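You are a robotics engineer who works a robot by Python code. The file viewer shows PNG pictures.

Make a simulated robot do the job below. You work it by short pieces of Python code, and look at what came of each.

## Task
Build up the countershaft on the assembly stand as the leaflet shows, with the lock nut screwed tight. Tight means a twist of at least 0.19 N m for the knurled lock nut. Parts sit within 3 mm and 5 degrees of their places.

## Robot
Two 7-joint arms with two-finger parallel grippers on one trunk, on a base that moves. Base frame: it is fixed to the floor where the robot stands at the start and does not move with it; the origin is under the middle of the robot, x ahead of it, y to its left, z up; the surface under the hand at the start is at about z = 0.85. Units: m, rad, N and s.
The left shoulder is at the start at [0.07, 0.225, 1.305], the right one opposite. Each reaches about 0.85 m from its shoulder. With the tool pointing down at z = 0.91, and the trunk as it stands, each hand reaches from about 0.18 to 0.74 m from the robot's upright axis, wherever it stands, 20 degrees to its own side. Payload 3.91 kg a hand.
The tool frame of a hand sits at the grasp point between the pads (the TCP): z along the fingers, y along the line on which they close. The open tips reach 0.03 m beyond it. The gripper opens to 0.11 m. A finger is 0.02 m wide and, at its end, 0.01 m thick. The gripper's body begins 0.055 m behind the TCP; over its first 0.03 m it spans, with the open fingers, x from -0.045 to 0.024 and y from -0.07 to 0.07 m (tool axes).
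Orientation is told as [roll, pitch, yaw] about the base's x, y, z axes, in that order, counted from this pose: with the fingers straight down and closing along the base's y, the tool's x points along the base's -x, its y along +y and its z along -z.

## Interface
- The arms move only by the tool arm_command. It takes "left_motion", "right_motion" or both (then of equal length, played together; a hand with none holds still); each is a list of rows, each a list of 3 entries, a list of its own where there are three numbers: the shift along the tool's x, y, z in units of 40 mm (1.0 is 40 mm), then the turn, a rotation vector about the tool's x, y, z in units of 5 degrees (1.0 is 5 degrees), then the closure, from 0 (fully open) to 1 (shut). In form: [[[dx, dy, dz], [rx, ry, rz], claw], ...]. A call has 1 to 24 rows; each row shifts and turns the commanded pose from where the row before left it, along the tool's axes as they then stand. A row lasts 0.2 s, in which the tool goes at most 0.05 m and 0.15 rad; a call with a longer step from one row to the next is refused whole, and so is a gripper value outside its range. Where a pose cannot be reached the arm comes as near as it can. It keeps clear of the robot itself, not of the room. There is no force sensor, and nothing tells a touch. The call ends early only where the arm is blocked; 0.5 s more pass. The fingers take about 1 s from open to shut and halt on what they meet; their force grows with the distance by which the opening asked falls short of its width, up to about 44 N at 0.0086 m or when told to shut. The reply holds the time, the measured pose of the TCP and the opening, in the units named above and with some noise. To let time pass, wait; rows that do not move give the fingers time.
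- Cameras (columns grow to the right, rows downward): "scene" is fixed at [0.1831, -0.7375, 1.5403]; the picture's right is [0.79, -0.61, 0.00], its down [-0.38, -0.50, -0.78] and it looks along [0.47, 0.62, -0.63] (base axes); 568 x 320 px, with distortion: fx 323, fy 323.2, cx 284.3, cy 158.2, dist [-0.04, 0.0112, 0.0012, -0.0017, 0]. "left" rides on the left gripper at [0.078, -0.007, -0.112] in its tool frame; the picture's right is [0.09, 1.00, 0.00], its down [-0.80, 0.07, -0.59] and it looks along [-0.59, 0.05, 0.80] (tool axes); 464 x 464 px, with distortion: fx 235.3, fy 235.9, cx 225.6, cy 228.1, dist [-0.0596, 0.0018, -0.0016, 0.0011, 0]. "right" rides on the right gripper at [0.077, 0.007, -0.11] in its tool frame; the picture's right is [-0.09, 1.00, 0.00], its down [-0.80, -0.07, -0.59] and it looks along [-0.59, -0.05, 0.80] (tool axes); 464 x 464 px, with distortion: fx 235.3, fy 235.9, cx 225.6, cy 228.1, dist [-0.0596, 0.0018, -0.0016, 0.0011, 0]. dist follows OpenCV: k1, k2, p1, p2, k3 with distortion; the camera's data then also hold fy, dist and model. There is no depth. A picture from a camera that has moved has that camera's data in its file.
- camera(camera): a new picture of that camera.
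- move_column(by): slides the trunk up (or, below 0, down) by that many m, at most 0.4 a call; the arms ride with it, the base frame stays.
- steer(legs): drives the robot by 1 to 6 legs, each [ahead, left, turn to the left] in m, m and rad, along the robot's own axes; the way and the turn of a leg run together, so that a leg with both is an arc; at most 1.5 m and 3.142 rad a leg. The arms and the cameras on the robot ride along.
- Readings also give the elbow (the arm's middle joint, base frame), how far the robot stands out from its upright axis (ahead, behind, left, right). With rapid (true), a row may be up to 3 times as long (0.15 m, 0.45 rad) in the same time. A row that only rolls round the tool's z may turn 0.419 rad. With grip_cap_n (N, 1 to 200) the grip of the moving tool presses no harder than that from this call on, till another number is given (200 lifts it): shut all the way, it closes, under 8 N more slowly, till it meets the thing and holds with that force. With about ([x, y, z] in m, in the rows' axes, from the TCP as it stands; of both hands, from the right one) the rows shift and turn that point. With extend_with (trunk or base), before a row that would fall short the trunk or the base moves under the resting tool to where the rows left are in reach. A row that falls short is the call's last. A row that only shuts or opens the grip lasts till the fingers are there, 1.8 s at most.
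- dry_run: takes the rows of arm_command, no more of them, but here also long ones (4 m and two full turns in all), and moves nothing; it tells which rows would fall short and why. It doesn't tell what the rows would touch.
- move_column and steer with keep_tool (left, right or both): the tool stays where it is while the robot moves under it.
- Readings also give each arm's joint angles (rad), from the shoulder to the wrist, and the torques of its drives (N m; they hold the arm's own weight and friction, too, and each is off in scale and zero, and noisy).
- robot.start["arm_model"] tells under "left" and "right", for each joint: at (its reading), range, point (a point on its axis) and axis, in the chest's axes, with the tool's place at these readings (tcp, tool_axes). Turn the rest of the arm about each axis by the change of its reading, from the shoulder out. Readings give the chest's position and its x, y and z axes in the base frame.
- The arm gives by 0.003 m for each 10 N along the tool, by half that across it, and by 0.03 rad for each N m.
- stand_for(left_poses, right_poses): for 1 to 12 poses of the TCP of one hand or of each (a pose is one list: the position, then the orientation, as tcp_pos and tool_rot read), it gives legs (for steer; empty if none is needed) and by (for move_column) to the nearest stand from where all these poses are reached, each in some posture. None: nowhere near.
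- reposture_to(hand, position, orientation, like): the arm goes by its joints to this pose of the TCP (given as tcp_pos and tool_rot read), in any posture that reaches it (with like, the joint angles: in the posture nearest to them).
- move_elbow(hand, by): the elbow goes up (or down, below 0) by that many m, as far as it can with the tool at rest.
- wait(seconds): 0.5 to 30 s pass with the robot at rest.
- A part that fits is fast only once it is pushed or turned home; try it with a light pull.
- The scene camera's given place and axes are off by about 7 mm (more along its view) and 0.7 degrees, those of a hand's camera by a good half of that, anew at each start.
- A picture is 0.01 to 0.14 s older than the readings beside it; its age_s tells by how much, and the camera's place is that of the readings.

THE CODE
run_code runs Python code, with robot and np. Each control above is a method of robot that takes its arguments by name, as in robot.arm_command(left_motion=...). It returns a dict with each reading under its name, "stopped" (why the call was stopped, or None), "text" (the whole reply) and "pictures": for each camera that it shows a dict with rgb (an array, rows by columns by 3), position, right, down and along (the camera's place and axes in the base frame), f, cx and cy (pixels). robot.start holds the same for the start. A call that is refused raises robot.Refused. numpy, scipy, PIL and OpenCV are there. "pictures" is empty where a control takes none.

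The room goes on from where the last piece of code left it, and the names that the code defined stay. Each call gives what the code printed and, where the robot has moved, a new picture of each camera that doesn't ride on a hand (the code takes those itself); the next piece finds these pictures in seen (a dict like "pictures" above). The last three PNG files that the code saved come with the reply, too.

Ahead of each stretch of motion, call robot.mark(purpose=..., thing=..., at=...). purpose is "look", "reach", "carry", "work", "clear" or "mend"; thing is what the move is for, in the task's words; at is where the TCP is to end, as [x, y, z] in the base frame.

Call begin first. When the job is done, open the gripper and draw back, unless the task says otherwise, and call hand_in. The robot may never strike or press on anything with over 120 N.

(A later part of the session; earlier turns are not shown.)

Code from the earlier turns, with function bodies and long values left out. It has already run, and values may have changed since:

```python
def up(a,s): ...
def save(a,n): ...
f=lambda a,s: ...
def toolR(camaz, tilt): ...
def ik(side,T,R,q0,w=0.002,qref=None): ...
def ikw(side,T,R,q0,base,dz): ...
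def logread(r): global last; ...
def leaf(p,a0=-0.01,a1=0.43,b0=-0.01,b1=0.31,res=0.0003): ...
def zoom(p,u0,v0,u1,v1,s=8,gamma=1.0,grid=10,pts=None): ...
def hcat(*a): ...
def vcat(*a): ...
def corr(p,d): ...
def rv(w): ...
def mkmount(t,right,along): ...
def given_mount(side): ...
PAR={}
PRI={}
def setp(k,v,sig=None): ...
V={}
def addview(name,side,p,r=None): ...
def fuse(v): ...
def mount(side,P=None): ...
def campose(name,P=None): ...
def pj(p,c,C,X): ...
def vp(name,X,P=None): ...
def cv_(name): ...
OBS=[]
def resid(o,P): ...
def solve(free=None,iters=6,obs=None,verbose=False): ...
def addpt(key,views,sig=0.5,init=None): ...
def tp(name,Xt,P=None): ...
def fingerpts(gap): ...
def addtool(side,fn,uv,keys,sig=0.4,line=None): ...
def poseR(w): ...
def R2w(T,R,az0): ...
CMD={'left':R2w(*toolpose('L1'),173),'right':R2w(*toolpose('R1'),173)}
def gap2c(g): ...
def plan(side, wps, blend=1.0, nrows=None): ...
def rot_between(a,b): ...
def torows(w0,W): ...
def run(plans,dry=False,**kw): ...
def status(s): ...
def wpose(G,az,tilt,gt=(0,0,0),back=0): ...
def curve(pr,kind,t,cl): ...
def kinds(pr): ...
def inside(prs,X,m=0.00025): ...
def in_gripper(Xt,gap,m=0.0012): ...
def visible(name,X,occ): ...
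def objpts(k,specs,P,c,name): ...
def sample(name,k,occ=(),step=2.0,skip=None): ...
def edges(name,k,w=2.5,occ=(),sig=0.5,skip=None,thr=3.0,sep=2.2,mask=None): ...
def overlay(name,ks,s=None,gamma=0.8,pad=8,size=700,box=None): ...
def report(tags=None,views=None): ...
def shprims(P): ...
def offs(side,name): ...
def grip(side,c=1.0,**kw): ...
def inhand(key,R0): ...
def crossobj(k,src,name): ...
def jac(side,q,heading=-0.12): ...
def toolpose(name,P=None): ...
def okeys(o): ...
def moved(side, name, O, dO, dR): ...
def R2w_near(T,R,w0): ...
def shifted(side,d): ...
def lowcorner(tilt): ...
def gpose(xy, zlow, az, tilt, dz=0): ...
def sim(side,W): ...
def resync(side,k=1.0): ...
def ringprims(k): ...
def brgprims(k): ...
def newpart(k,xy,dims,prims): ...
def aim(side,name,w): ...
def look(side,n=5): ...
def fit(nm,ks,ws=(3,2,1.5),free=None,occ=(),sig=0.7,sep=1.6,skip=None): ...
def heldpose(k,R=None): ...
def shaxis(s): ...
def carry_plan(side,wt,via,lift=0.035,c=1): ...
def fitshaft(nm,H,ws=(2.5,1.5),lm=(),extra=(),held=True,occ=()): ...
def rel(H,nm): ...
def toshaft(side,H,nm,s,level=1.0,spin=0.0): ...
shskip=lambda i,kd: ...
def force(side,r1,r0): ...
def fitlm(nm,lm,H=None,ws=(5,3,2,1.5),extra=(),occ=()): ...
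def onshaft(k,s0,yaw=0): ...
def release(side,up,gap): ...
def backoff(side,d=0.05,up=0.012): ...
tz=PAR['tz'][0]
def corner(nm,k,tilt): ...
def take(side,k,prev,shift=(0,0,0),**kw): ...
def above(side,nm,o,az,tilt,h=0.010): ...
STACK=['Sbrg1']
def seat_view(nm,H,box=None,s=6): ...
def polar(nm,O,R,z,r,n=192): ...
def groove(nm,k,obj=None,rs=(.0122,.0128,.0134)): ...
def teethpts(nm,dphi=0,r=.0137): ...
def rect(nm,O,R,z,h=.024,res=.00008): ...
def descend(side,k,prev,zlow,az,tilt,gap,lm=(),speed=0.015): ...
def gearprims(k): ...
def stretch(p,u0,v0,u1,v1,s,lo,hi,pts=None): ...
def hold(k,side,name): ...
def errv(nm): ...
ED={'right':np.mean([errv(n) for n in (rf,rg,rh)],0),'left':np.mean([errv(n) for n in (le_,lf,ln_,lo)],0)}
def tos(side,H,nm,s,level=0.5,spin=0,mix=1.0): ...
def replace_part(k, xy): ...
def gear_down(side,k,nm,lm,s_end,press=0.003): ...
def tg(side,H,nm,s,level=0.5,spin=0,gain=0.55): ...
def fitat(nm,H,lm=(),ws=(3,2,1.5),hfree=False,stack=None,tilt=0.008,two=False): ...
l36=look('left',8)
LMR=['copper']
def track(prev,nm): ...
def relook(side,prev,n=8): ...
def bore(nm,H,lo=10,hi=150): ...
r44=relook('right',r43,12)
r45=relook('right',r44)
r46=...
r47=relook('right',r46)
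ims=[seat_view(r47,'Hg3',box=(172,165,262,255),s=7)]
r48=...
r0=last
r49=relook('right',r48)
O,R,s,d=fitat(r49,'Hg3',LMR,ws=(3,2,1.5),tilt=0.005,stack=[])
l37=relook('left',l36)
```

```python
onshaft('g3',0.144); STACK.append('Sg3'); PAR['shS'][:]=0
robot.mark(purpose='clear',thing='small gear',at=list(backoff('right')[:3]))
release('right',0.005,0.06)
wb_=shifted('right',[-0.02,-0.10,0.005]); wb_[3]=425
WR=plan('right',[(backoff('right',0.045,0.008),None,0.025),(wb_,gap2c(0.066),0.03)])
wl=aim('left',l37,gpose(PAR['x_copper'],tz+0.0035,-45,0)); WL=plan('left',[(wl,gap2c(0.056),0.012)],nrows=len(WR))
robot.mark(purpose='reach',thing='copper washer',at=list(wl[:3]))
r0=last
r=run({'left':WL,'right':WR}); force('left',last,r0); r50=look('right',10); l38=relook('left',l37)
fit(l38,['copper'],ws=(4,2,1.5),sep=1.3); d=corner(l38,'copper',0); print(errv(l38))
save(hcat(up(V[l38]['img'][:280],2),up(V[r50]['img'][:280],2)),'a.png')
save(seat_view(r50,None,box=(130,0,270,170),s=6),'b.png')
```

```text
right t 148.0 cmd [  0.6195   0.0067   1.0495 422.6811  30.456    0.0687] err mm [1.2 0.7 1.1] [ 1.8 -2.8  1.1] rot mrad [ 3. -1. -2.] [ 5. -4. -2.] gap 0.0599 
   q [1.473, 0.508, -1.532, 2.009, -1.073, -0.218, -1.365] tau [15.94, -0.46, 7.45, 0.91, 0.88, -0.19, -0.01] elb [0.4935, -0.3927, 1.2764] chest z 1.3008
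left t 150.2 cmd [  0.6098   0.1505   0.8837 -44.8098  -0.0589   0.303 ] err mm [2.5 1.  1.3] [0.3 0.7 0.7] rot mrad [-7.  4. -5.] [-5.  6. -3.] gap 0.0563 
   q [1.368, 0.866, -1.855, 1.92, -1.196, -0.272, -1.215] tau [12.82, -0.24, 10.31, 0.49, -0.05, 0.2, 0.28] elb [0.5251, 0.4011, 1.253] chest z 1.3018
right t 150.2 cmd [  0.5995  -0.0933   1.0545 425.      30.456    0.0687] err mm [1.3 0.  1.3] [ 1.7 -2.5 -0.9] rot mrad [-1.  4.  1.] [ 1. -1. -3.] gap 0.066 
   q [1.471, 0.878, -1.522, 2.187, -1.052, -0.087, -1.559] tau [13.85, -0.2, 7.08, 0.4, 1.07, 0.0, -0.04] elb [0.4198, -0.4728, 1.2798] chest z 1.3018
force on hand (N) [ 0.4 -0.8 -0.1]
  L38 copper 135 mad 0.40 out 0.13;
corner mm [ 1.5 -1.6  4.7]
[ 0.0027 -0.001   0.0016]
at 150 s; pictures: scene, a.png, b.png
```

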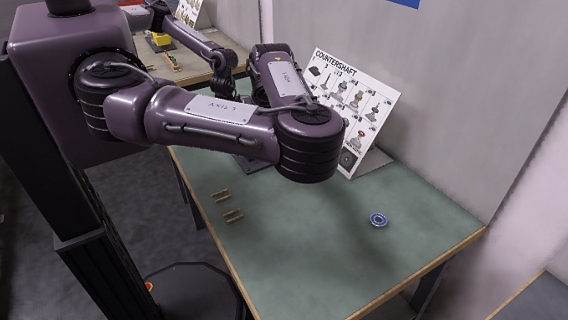

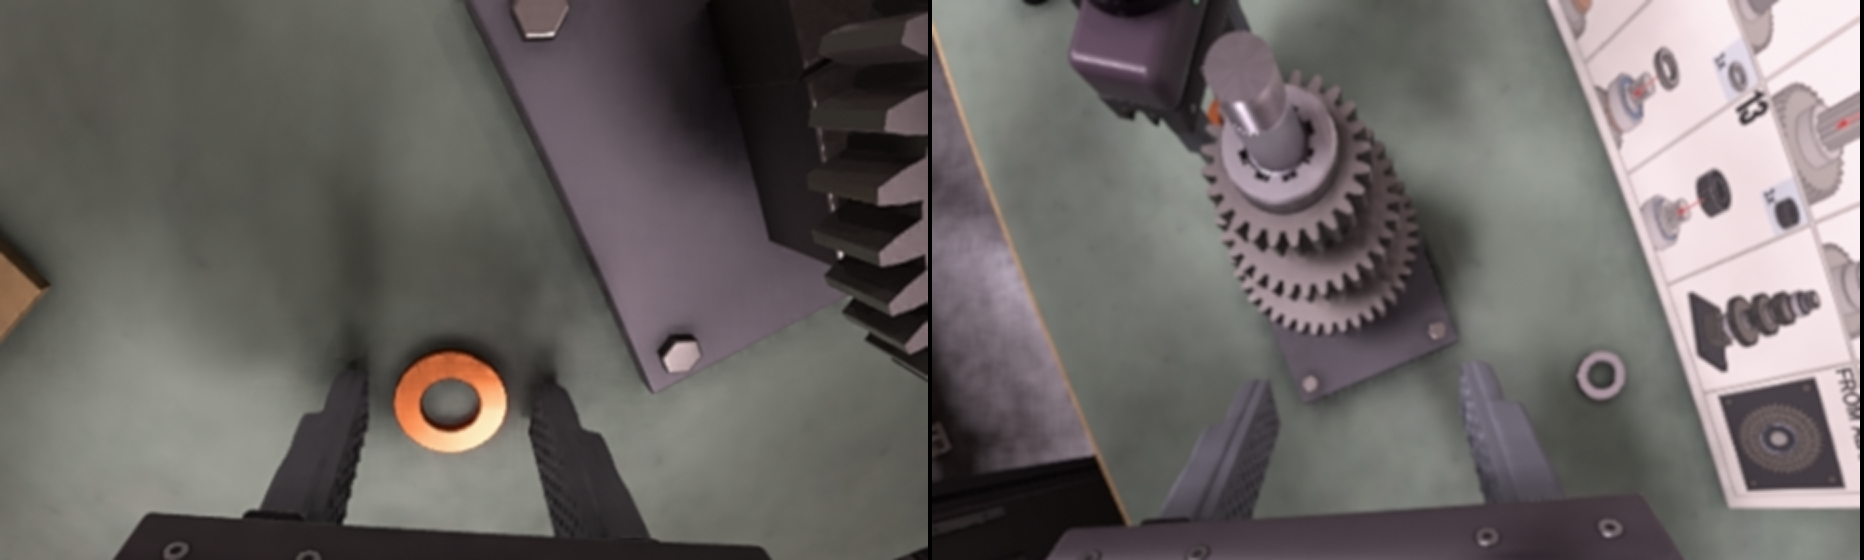

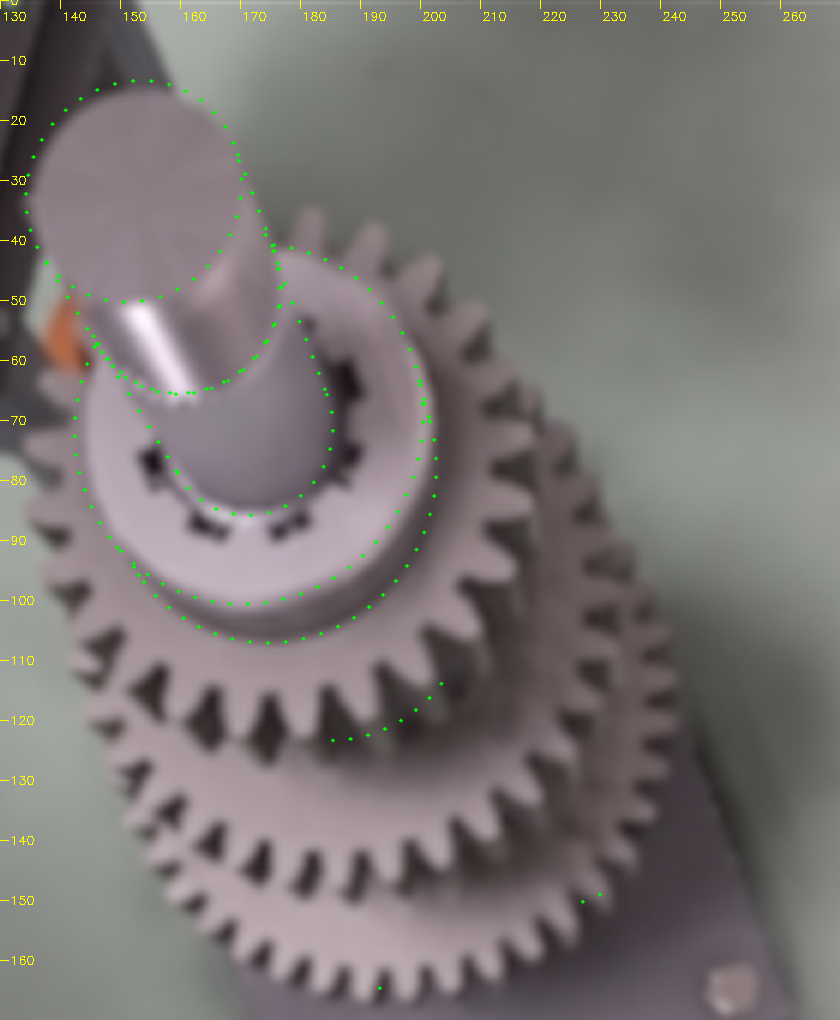

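```python
PAR['s_g3'][0]=0.1438
azb=385
wpre=gpose(PAR['x_brg2'],tz+.003,azb,30,0.045); wm=(CMD['right']+wpre)/2; wm[2]+=0.01; wm[0]-=0.01
WR=plan('right',[(wm,None,0.04),(wpre,gap2c(0.07),0.04)],blend=3)
WL=plan('left',[(shifted('left',[-0.0008,0.0009,-0.005]),gap2c(0.052),0.002)])
t=run({'left':WL,'right':WR},dry=True); print(t); r0=last
r=run({'left':WL,'right':WR}); force('left',last,r0)
l39=relook('left',l38); fit(l39,['copper'],ws=(3,2,1.5),sep=1.3); d=corner(l39,'copper',0); print(errv(l39))
r51=look('right',8); fit(r51,['brg2'],ws=(5,3,1.5)); corner(r51,'brg2',30)
save(hcat(overlay(l39,['copper'],box=(160,150,290,240),s=7),up(V[r51]['img'][:280],2)),'a.png')
```

```text
every row is in reach
left t 153.6 cmd [  0.609    0.1514   0.8787 -44.8098  -0.0589   0.303 ] err mm [2.7 0.4 2.3] [-0.   0.3  0.3] rot mrad [-1.  2.  1.] [-1.  5.  2.] gap 0.0524 
   q [1.379, 0.862, -1.883, 1.918, -1.176, -0.274, -1.21] tau [12.46, -0.21, 9.76, 0.22, -0.09, 0.1, 0.3] elb [0.527, 0.4055, 1.2543] chest z 1.3013
right t 153.6 cmd [  0.724   -0.4415   0.9293 385.      30.       0.    ] err mm [0.6 2.6 1.4] [-2.5 -0.4  1.2] rot mrad [ 1. -1. -3.] [ 0. -3. -3.] gap 0.0698 
   q [1.272, 1.192, -1.634, 1.475, -0.714, 0.07, -1.854] tau [14.22, 3.21, 8.06, 0.7, 1.07, 0.15, -0.08] elb [0.3339, -0.5179, 1.2626] chest z 1.3013
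force on hand (N) [-0.3 -0.2  1.8]
  L39 copper 136 mad 0.37 out 0.10;
corner mm [ 0.4 -0.7 -0.3]
[ 0.0023 -0.0012  0.0016]
  R51 brg2 197 mad 0.17 out 0.00;
corner mm [-0.5  2.1 50.2]
at 154 s; pictures: scene, a.png
```

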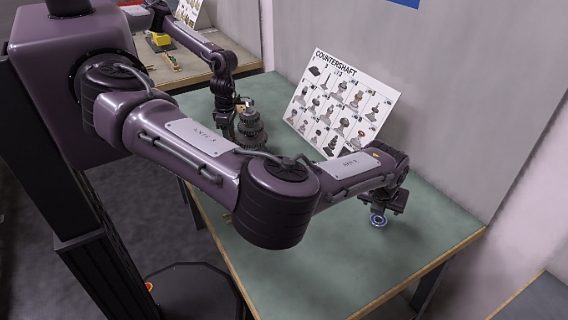

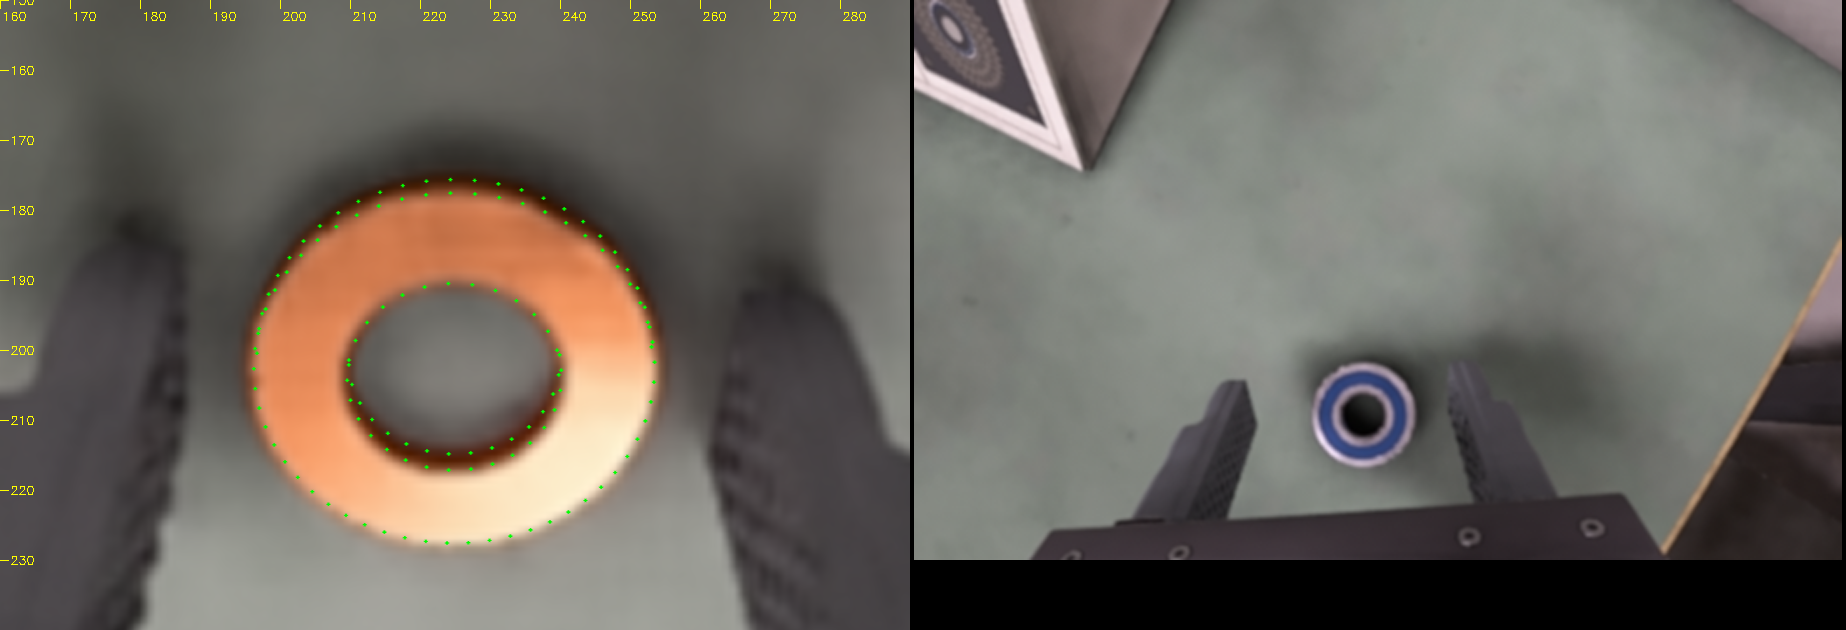

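```python
PAR['d_copper'][:]=[.0199,.0105,.0038]; PRI['d_copper']=(PAR['d_copper'].copy(),np.ones(3)*.0004)
l40,o=take('left','copper',l39,(0,0,0))
wt=above('left',l40,o,-50,0,0.007); wt[:3]+=errv(l40)-np.array([.0015,.001,.001]); w2=wt.copy(); w2[:3]+=[-0.005,0.085,0.012]
w1=shifted('left',[0,0,0.10]); w3=wt.copy(); w3[2]+=0.011
W=plan('left',[(shifted('left',[0,0,0.012]),1,0.012),(w1,1,0.04),(w2,1,0.04),(w3,1,0.025),(wt,1,0.012)],blend=[0.3,1.5,1.5,0.6]); t=run({'left':W},dry=True); print(len(W),t)
print(np.array([(x[:3]+poseR(x)@o)-shaxis(PAR['sh'][10]) for x in W]))
if t.startswith('every') and abs(last['left_finger_gap']-0.039)<0.003:
    robot.mark(purpose='carry',thing='copper washer',at=list(wpose(shaxis(0.168),-50,0,o)[:3]))
    r=run({'left':W}); l41=look('left',10)
    save(hcat(up(V[l41]['img'][:280],2),seat_view(l41,'Hcopper',box=(170,110,280,240),s=7)),'a.png')
```

```text
left t 154.9 cmd [  0.609    0.1514   0.8787 -44.8098  -0.0589   0.303 ] err mm [2.4 0.5 2.8] [ 0.2 -1.1  2. ] rot mrad [-4. -3.  0.] [-2.  1.  1.] gap 0.0385 
   q [1.379, 0.866, -1.881, 1.923, -1.175, -0.278, -1.21] tau [12.01, -0.73, 9.12, 0.34, 0.18, 0.17, 0.31] elb [0.5259, 0.404, 1.2543] chest z 1.3013
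  L40 Hcopper 118 mad 0.22 out 0.00;
in hand [-0.001 -0.     0.031] axis [-0.0005  0.0005  1.    ]
12 every row is in reach
[[-0.0142  0.1401 -0.2159]
 [-0.0142  0.1401 -0.1901]
 [-0.0141  0.1395 -0.1508]
 [-0.0132  0.1329 -0.1121]
 [-0.0116  0.121  -0.0746]
 [-0.0096  0.1065 -0.0381]
 [-0.0076  0.0893 -0.0062]
 [-0.0056  0.0658  0.0136]
 [-0.0039  0.0406  0.0175]
 [-0.0025  0.0161  0.0172]
 [-0.0015 -0.001   0.0119]
 [-0.0015 -0.001   0.006 ]]
left t 158.4 cmd [  0.6217   0.0104   1.1066 -50.       0.       0.    ] err mm [-0.4 -0.5  0.1] [-1.6 -0.   0.6] rot mrad [-4.  0.  1.] [-4.  4.  3.] gap 0.0385 
   q [2.149, 0.41, -1.979, 1.97, -1.208, 0.419, -0.791] tau [14.47, -0.75, 10.26, -4.57, -0.11, 0.23, 0.28] elb [0.5468, 0.2895, 1.4504] chest z 1.3024
at 158 s; pictures: scene, a.png
```

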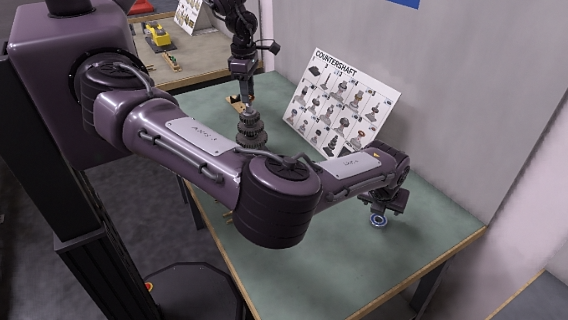

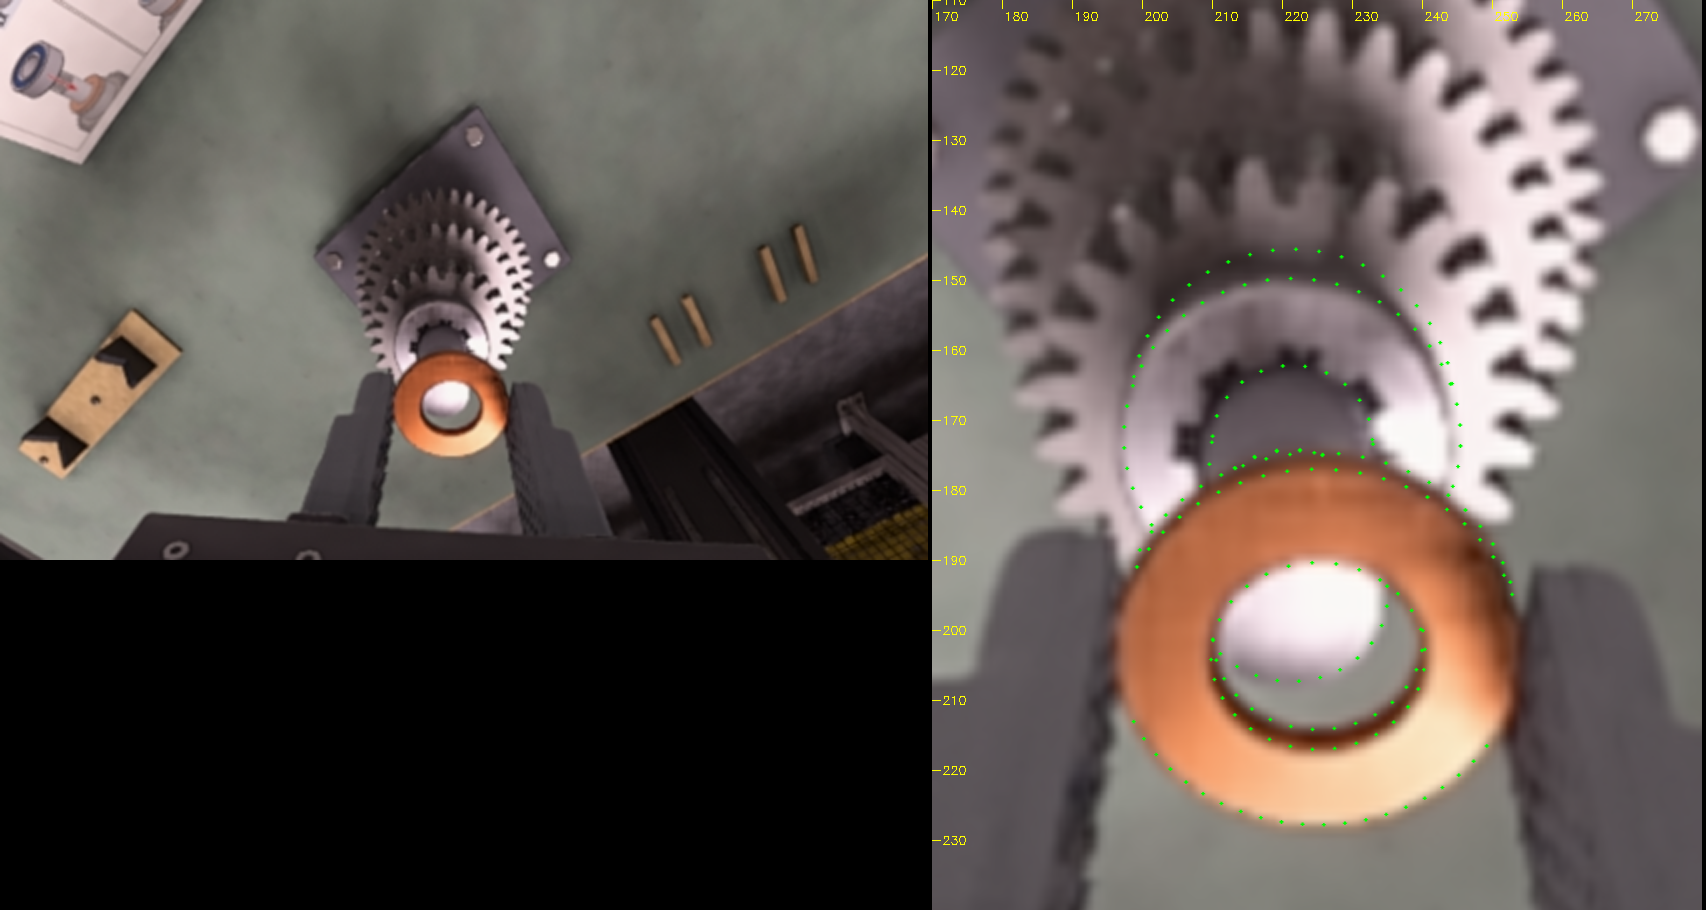

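```python
for k,uv in dict(pC=(313,258),pD=(476,106),pA=(573,257),lbl=(81,164),w3=(135,309),w1=(183,350),w2=(65,477)).items(): addpt(k,{l41:f(uv,2)},0.6)
solve(free=['v_'+l41],iters=6,obs=[o for o in OBS if o['view']==l41])
shskip=lambda i,kd:(i==3) or (i==5 and kd in('cob','s+','s-'))
PAR['shS'][:]=0
O,R,s,d=fitat(l41,'Hcopper',[],ws=(2.5,1.5),tilt=0.004,stack=['Sg3']); print(errv(l41),PAR['shS'],[np.round(resid(o,PAR)*o['sig'],1) for o in OBS if o['view']==l41 and o['n'] is None])
w=tg('left','Hcopper',l41,0.2092,gain=0.7); print(w-CMD['left'])
r=run({'left':plan('left',[(w,1,0.003)])})
l42=relook('left',l41,10); O,R,s,d=fitat(l42,'Hcopper',[],ws=(2.5,1.5),tilt=0.004,stack=['Sg3']); print(errv(l42),PAR['shS'])
save(hcat(seat_view(l41,'Hcopper',box=(185,140,265,235),s=9),seat_view(l42,'Hcopper',box=(185,140,265,235),s=9)),'a.png')
```

```text
L41 Hcopper 123 mad 0.16 out 0.00;  L41 shS 41 mad 0.27 out 0.10;  L41 Sg3 56 mad 0.38 out 0.07;
Hcopper L41 height on shaft 215.3 off mm [-2.48 -2.13] axis [0.007 0.005] shaft axis [0.001 0.001]
[-0.0008 -0.001   0.0016] [-0.     -0.0001  0.0001 -0.0006  0.0007 -0.    ] [array([ 0.1, -0.6]), array([ 0.8, -0.2]), array([-0.1,  1.1]), array([ 0.9, -0.7]), array([-1.1, -0.8]), array([-0.3,  1.2]), array([0.1, 0.9])]
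[ 0.0016  0.0014 -0.0061 -0.      0.0381  0.2207]
left t 159.4 cmd [  0.6233   0.0118   1.1005 -50.       0.0381   0.2207] err mm [ 1.1  1.5 -0.1] [ 0.7  0.8 -0.6] rot mrad [ 1. -0.  3.] [3. 3. 4.] gap 0.0385 
   q [2.14, 0.407, -1.995, 1.963, -1.206, 0.403, -0.799] tau [13.83, -0.21, 10.27, -4.48, 0.01, 0.15, 0.25] elb [0.5512, 0.2859, 1.4476] chest z 1.3024
  L42 Hcopper 121 mad 0.27 out 0.02;  L42 shS 35 mad 0.60 out 0.14;  L42 Sg3 57 mad 0.60 out 0.16;  L42 stand 1 mad 0.35 out 0.00;
Hcopper L42 height on shaft 208.7 off mm [1.39 0.51] axis [ 0.003 -0.005] shaft axis [0.    0.001]
[0.0012 0.0001 0.0011] [-0.     -0.      0.0001 -0.0014  0.0002 -0.    ]
at 159 s; pictures: scene, a.png
```

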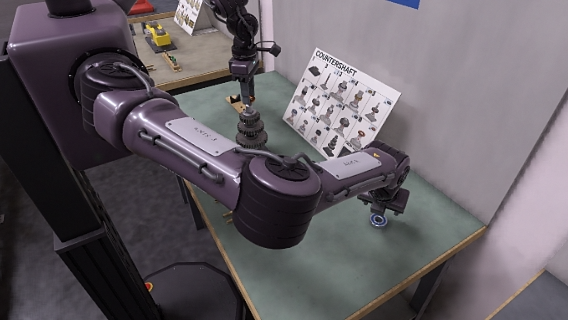

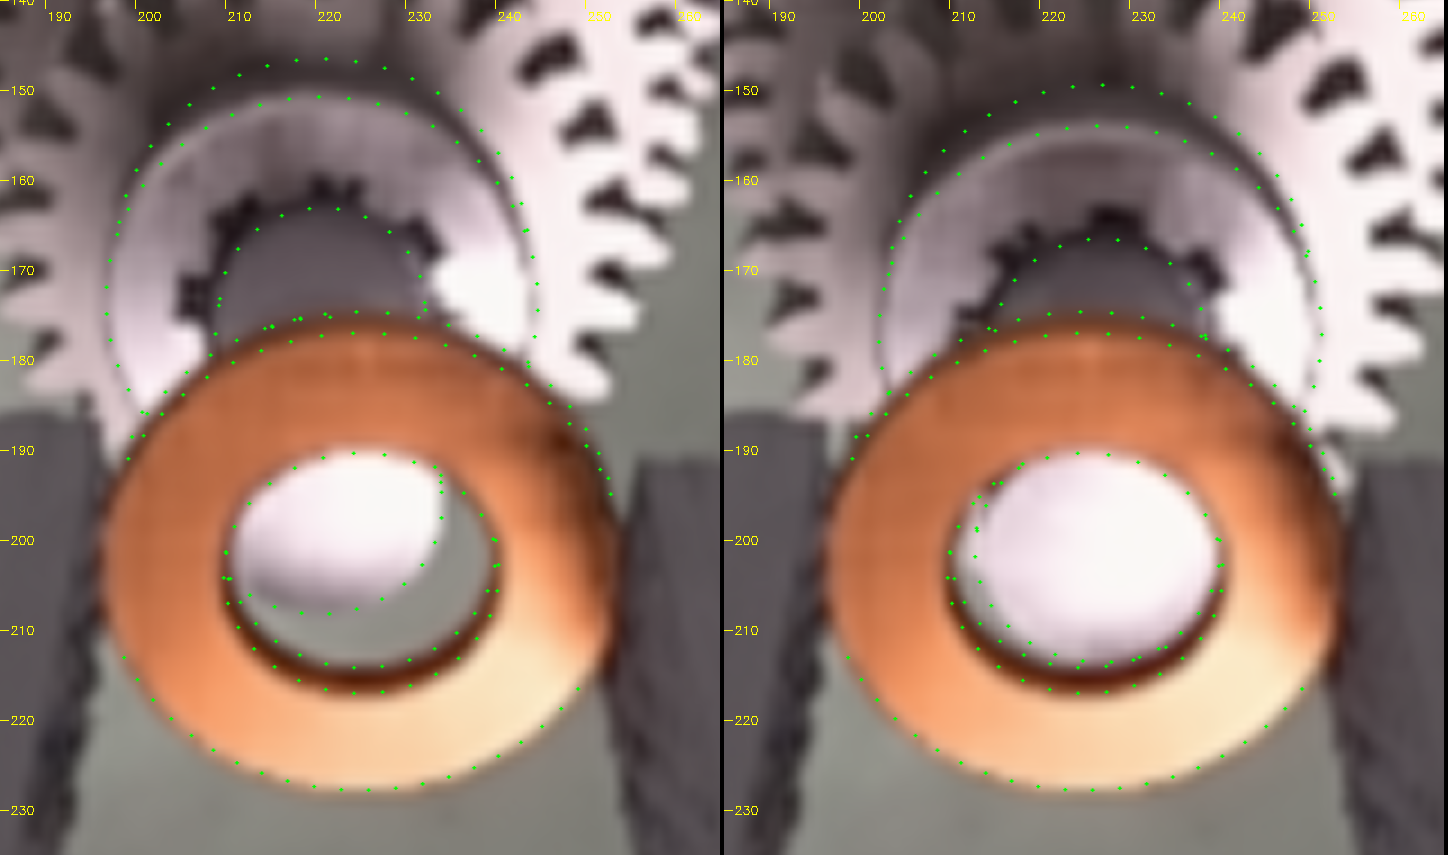

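```python
r0=last
run({'left':plan('left',[(shifted('left',[-0.0006,-0.0002,-0.001]),1,0.001),(shifted('left',[-0.0006,-0.0002,-0.0055]),1,0.003)],blend=0.1)}); force('left',last,r0)
l43=relook('left',l42,10); O,R,s,d=fitat(l43,'Hcopper',[],ws=(2.5,1.5),tilt=0.004,stack=['Sg3']); print(errv(l43),PAR['shS'])
save(hcat(seat_view(l43,'Hcopper',box=(185,140,265,235),s=9),zoom(V[l43]['p'],185,140,265,235,9,1.3)),'a.png')
```

```text
left t 160.7 cmd [  0.6227   0.0116   1.095  -50.       0.0381   0.2207] err mm [2.  1.4 1.6] [ 1.1 -0.2  0.3] rot mrad [-0.  1.  3.] [2. 3. 5.] gap 0.0385 
   q [2.129, 0.403, -1.998, 1.958, -1.201, 0.396, -0.801] tau [14.15, -0.49, 9.93, -4.59, -0.07, -0.14, 0.32] elb [0.5506, 0.2822, 1.443] chest z 1.3023
force on hand (N) [-0.7 -0.2  0.3]
  L43 Hcopper 105 mad 0.34 out 0.04;  L43 shS 57 mad 0.27 out 0.02;  L43 Sg3 60 mad 0.61 out 0.10;  L43 stand 2 mad 0.22 out 0.00;
Hcopper L43 height on shaft 206.0 off mm [ 0.84 -0.43] axis [ 0.005 -0.004] shaft axis [0.001 0.003]
[ 0.0014 -0.0003  0.0036] [-0.0001 -0.     -0.0002 -0.0026  0.0007 -0.    ]
at 161 s; pictures: scene, a.png
```

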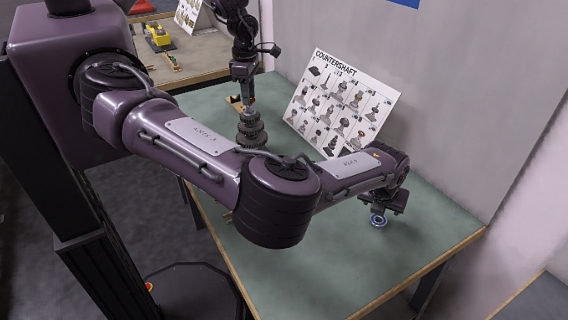

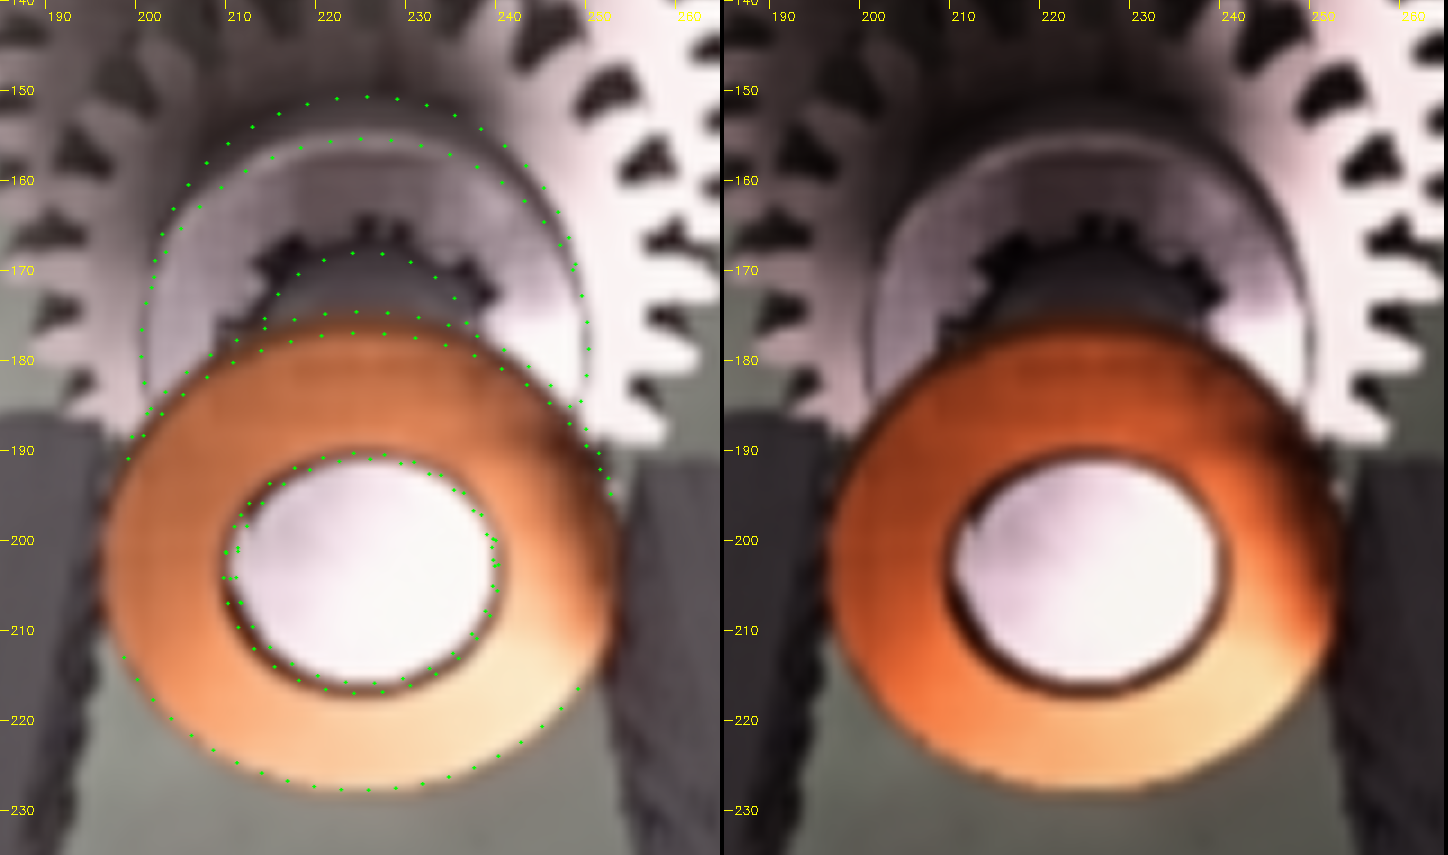

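```python
r0=last
run({'left':plan('left',[(shifted('left',[-0.0002,0,-0.010]),1,0.005)])}); force('left',last,r0)
l44=relook('left',l43,8); O,R,s,d=fitat(l44,'Hcopper',[],ws=(3,2,1.5),tilt=0.004,stack=['Sg3']); ims=[seat_view(l44,'Hcopper',box=(185,145,265,245),s=8)]
if s<0.199:
    run({'left':plan('left',[(tg('left','Hcopper',l44,0.176,0.3,gain=0.4),1,0.008),(tg('left','Hcopper',l44,0.165,0.3,gain=0.4),1,0.004)],blend=0.4)}); force('left',last,r0)
    l45=relook('left',l44,8); O,R,s,d=fitat(l45,'Hcopper',[],ws=(4,3,2,1.5),tilt=0.004,stack=[]); ims.append(seat_view(l45,'Hcopper',box=(185,155,265,255),s=8))
save(hcat(*ims),'a.png')
```

```text
left t 161.7 cmd [  0.6225   0.0116   1.085  -50.       0.0381   0.2207] err mm [1.2 1.4 1.3] [ 0.8  1.  -0.1] rot mrad [-0.  1.  3.] [3. 1. 5.] gap 0.0385 
   q [2.108, 0.401, -2.009, 1.963, -1.187, 0.368, -0.796] tau [14.28, -0.68, 9.86, -4.13, -0.35, -0.08, 0.33] elb [0.5525, 0.2841, 1.4408] chest z 1.3024
force on hand (N) [ 1.2 -0.9 -0.9]
  L44 Hcopper 89 mad 0.19 out 0.00;  L44 shS 55 mad 0.16 out 0.05;  L44 Sg3 58 mad 0.62 out 0.14;  L44 stand 1 mad 0.45 out 0.00;
Hcopper L44 height on shaft 195.0 off mm [ 1.01 -0.15] axis [ 0.006 -0.004] shaft axis [-0.002  0.002]
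left t 163.3 cmd [  0.6221   0.0117   1.055  -50.       0.2066   0.2623] err mm [1.9 0.7 6.7] [0.7 1.2 6.2] rot mrad [-6.  3.  3.] [-5.  4.  4.] gap 0.0385 
   q [2.068, 0.391, -2.051, 1.96, -1.138, 0.314, -0.791] tau [9.86, -1.72, 5.58, -3.36, 0.26, -0.42, 0.26] elb [0.5578, 0.2806, 1.4296] chest z 1.3026
force on hand (N) [-1.5 -0.  14.7]
  L45 Hcopper 73 mad 0.31 out 0.04;  L45 shS 78 mad 0.27 out 0.09;  L45 stand 1 mad 0.05 out 0.00;
Hcopper L45 height on shaft 169.4 off mm [0.08 0.47] axis [0.005 0.003] shaft axis [-0.     0.001]
at 163 s; pictures: scene, a.png
```

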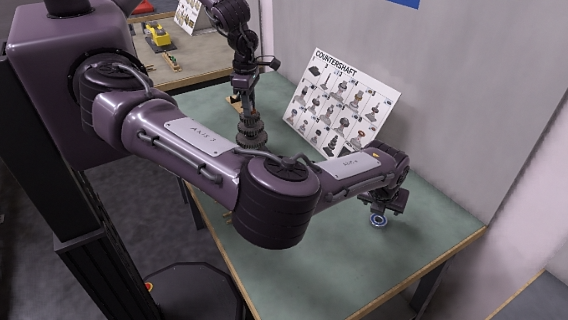

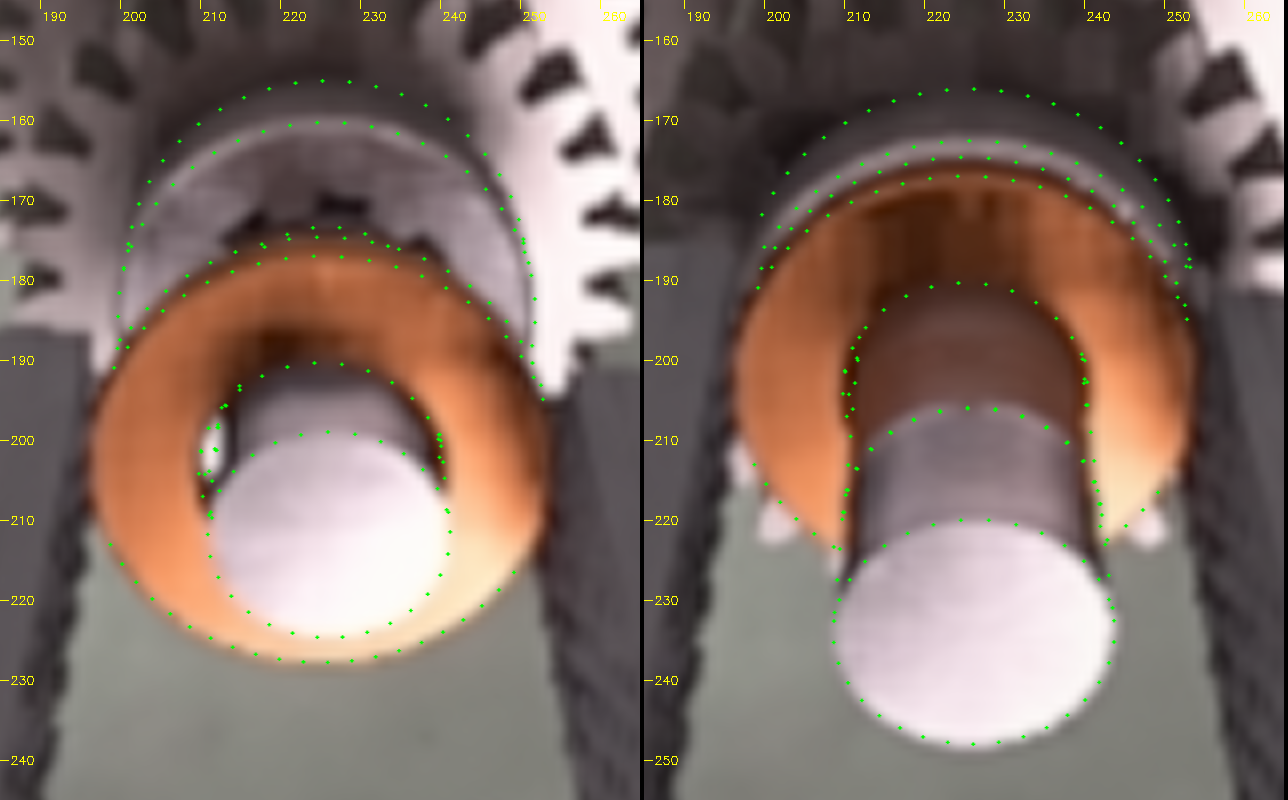

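```python
onshaft('copper',0.1688); STACK.append('Scopper'); PAR['shS'][:]=0; PAR['s_g3'][0]=0.1448
robot.mark(purpose='clear',thing='copper washer',at=list(backoff('left')[:3]))
release('left',0.0065,0.056)
wpre=gpose(PAR['x_nut'],tz+.002,40,0,0.05)
wm=np.array([0.56,0.20,1.04,-10,0,0])
WL=plan('left',[(backoff('left',0.045,0.014),None,0.025),(wm,None,0.04),(wpre,gap2c(0.058),0.035)],blend=[1,3])
r52=relook('right',r51); fit(r52,['brg2'],ws=(4,2,1.5)); corner(r52,'brg2',30); print(errv(r52))
a=np.radians(azb); wr=aim('right',r52,gpose(PAR['x_brg2']-0.001*np.array([np.cos(a),np.sin(a)]),tz+0.004,azb,30)); WR=plan('right',[(wr,gap2c(0.066),0.012)],nrows=len(WL))
t=run({'left':WL,'right':WR},dry=True); print(len(WL),t)
if t.startswith('every'):
    robot.mark(purpose='reach',thing='blue bearing',at=list(wr[:3]))
    r=run({'left':WL,'right':WR}); r53=relook('right',r52); l46=look('left',10)
    fit(r53,['brg2'],ws=(5,3,1.5)); d=corner(r53,'brg2',30); print(errv(r53)); fit(l46,['nut'],ws=(5,3,1.5)); corner(l46,'nut',0)
    save(hcat(overlay(r53,['brg2'],box=(160,150,290,250),s=6),overlay(l46,['nut'],size=600,gamma=0.5)),'a.png')
```

```text
left t 164.2 cmd [  0.6221   0.0117   1.0615 -50.       0.2066   0.2623] err mm [2.2 1.6 0.4] [ 1.3  0.9 -1.1] rot mrad [-5.  2.  2.] [-4.  6.  4.] gap 0.0563 
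   q [2.072, 0.393, -2.047, 1.963, -1.14, 0.316, -0.791] tau [14.75, -1.08, 10.49, -3.44, -0.17, 0.12, 0.33] elb [0.5612, 0.2799, 1.4292] chest z 1.3008
  R52 brg2 197 mad 0.17 out 0.00;
corner mm [-0.   1.4 50. ]
[-0.0001  0.0015  0.002 ]
15 every row is in reach
left t 169.1 cmd [ 0.5304  0.3331  0.9326 40.      0.      0.    ] err mm [2.1 3.7 0.7] [0.4 2.5 0.2] rot mrad [-6.  2.  2.] [-8.  2.  2.] gap 0.0574 
   q [1.923, 1.677, -2.323, 2.201, -1.257, -0.258, -0.257] tau [5.34, -4.95, 9.55, 0.48, -0.07, 0.21, 0.31] elb [0.3198, 0.5156, 1.2857] chest z 1.3059
right t 169.1 cmd [  0.7232  -0.4434   0.8833 385.0837  29.9414   0.1634] err mm [-1.2  0.8  1.4] [-2.9 -2.9 -0.3] rot mrad [ 3.  2. -6.] [ 2.  0. -3.] gap 0.0664 
   q [1.187, 1.124, -1.672, 1.365, -0.602, 0.101, -1.885] tau [14.88, 4.71, 7.45, 0.67, 1.01, 0.19, -0.1] elb [0.3441, -0.5088, 1.2468] chest z 1.3059
  R53 brg2 270 mad 0.19 out 0.00;
corner mm [-1.9 -1.5  3.5]
[-0.001   0.0003  0.0014]
  L46 nut 114 mad 0.12 out 0.01;
corner mm [ 1.9  2.1 52. ]
at 169 s; pictures: scene, a.png
```

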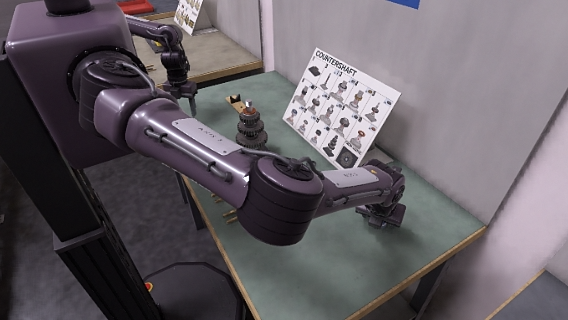

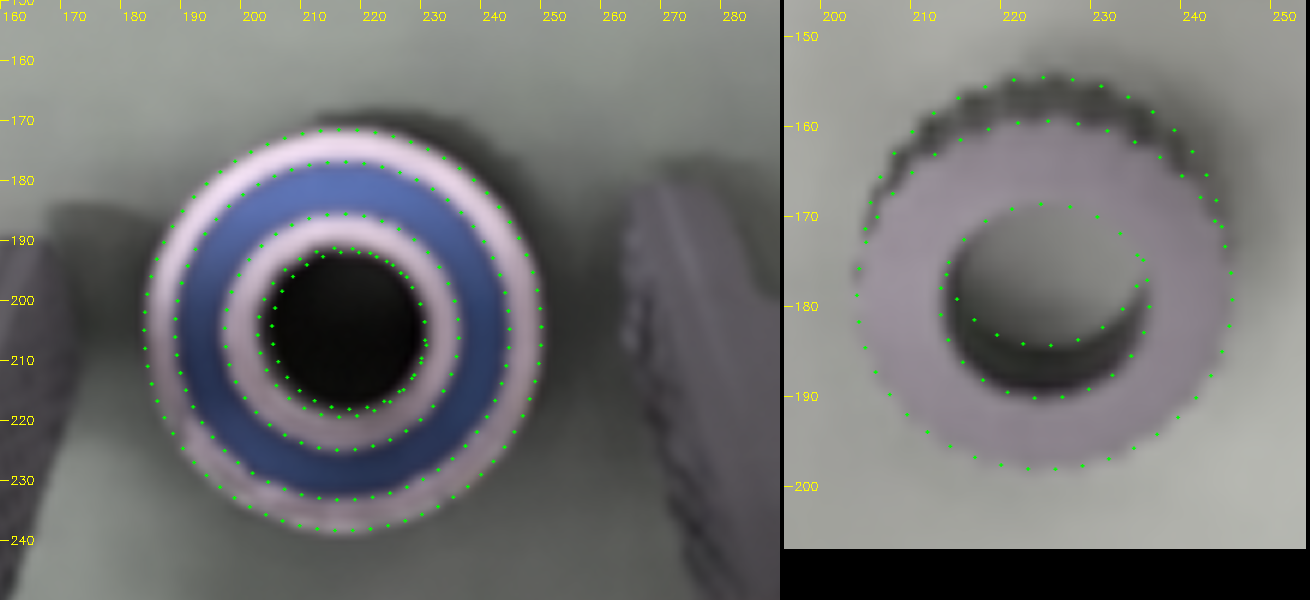

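```python
r54,o=take('right','brg2',r53,(0.0005,0.0006,-0.0004))
ED['right']=np.array([.001,-.0005,.0012])
wt=above('right',r54,o,423,30,0.007); wt[:3]+=errv(r54)-ED['right']; w2=wt.copy(); w2[:3]+=[0.015,-0.09,0.016]
W=carry_plan('right',wt,[[0.68,-0.25,1.03,408,30,0],w2],lift=0.04); t=run({'right':W},dry=True); print(len(W),t)
print(np.array([(x[:3]+poseR(x)@o)-shaxis(PAR['sh'][10]) for x in W])[-7:])
if t.startswith('every') and abs(last['right_finger_gap']-0.046)<0.003:
    robot.mark(purpose='carry',thing='blue bearing',at=list(wpose(shaxis(0.173),423,30,o)[:3]))
    r=run({'right':W}); r55=look('right',12)
    save(hcat(up(V[r55]['img'][:280],2),seat_view(r55,'Hbrg2',box=(172,160,262,250),s=8)),'a.png')
```

```text
right t 170.7 cmd [  0.7237  -0.4428   0.8829 385.0837  29.9414   0.1634] err mm [-1.1 -0.2  2.5] [-1.7 -1.7  1.7] rot mrad [-2. -3. -6.] [-2. -6. -5.] gap 0.0459 
   q [1.185, 1.126, -1.67, 1.368, -0.599, 0.094, -1.887] tau [13.0, 5.13, 6.01, 0.37, 0.58, 0.05, -0.08] elb [0.3441, -0.5088, 1.2468] chest z 1.3059
  R54 Hbrg2 250 mad 0.20 out 0.00;
in hand [-0.0097 -0.0003  0.0341] axis [0.0007 0.0005 1.    ]
17 every row is in reach
[[ 0.0309 -0.1463 -0.0112]
 [ 0.0219 -0.1138  0.0045]
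 [ 0.014  -0.082   0.0154]
 [ 0.0077 -0.0514  0.0198]
 [ 0.0028 -0.0223  0.0188]
 [-0.001   0.0002  0.0132]
 [-0.001   0.0005  0.0058]]
right t 174.6 cmd [  0.6179   0.0049   1.1098 423.      30.       0.    ] err mm [2.1 0.1 0.5] [ 2.1 -3.6  0.8] rot mrad [ 1.  3. -2.] [ 2.  0. -1.] gap 0.0459 
   q [1.59, 0.504, -1.463, 2.028, -1.168, -0.091, -1.272] tau [16.37, -0.61, 8.6, -0.8, 1.16, -0.09, -0.03] elb [0.4979, -0.3904, 1.3127] chest z 1.305
at 175 s; pictures: scene, a.png
```

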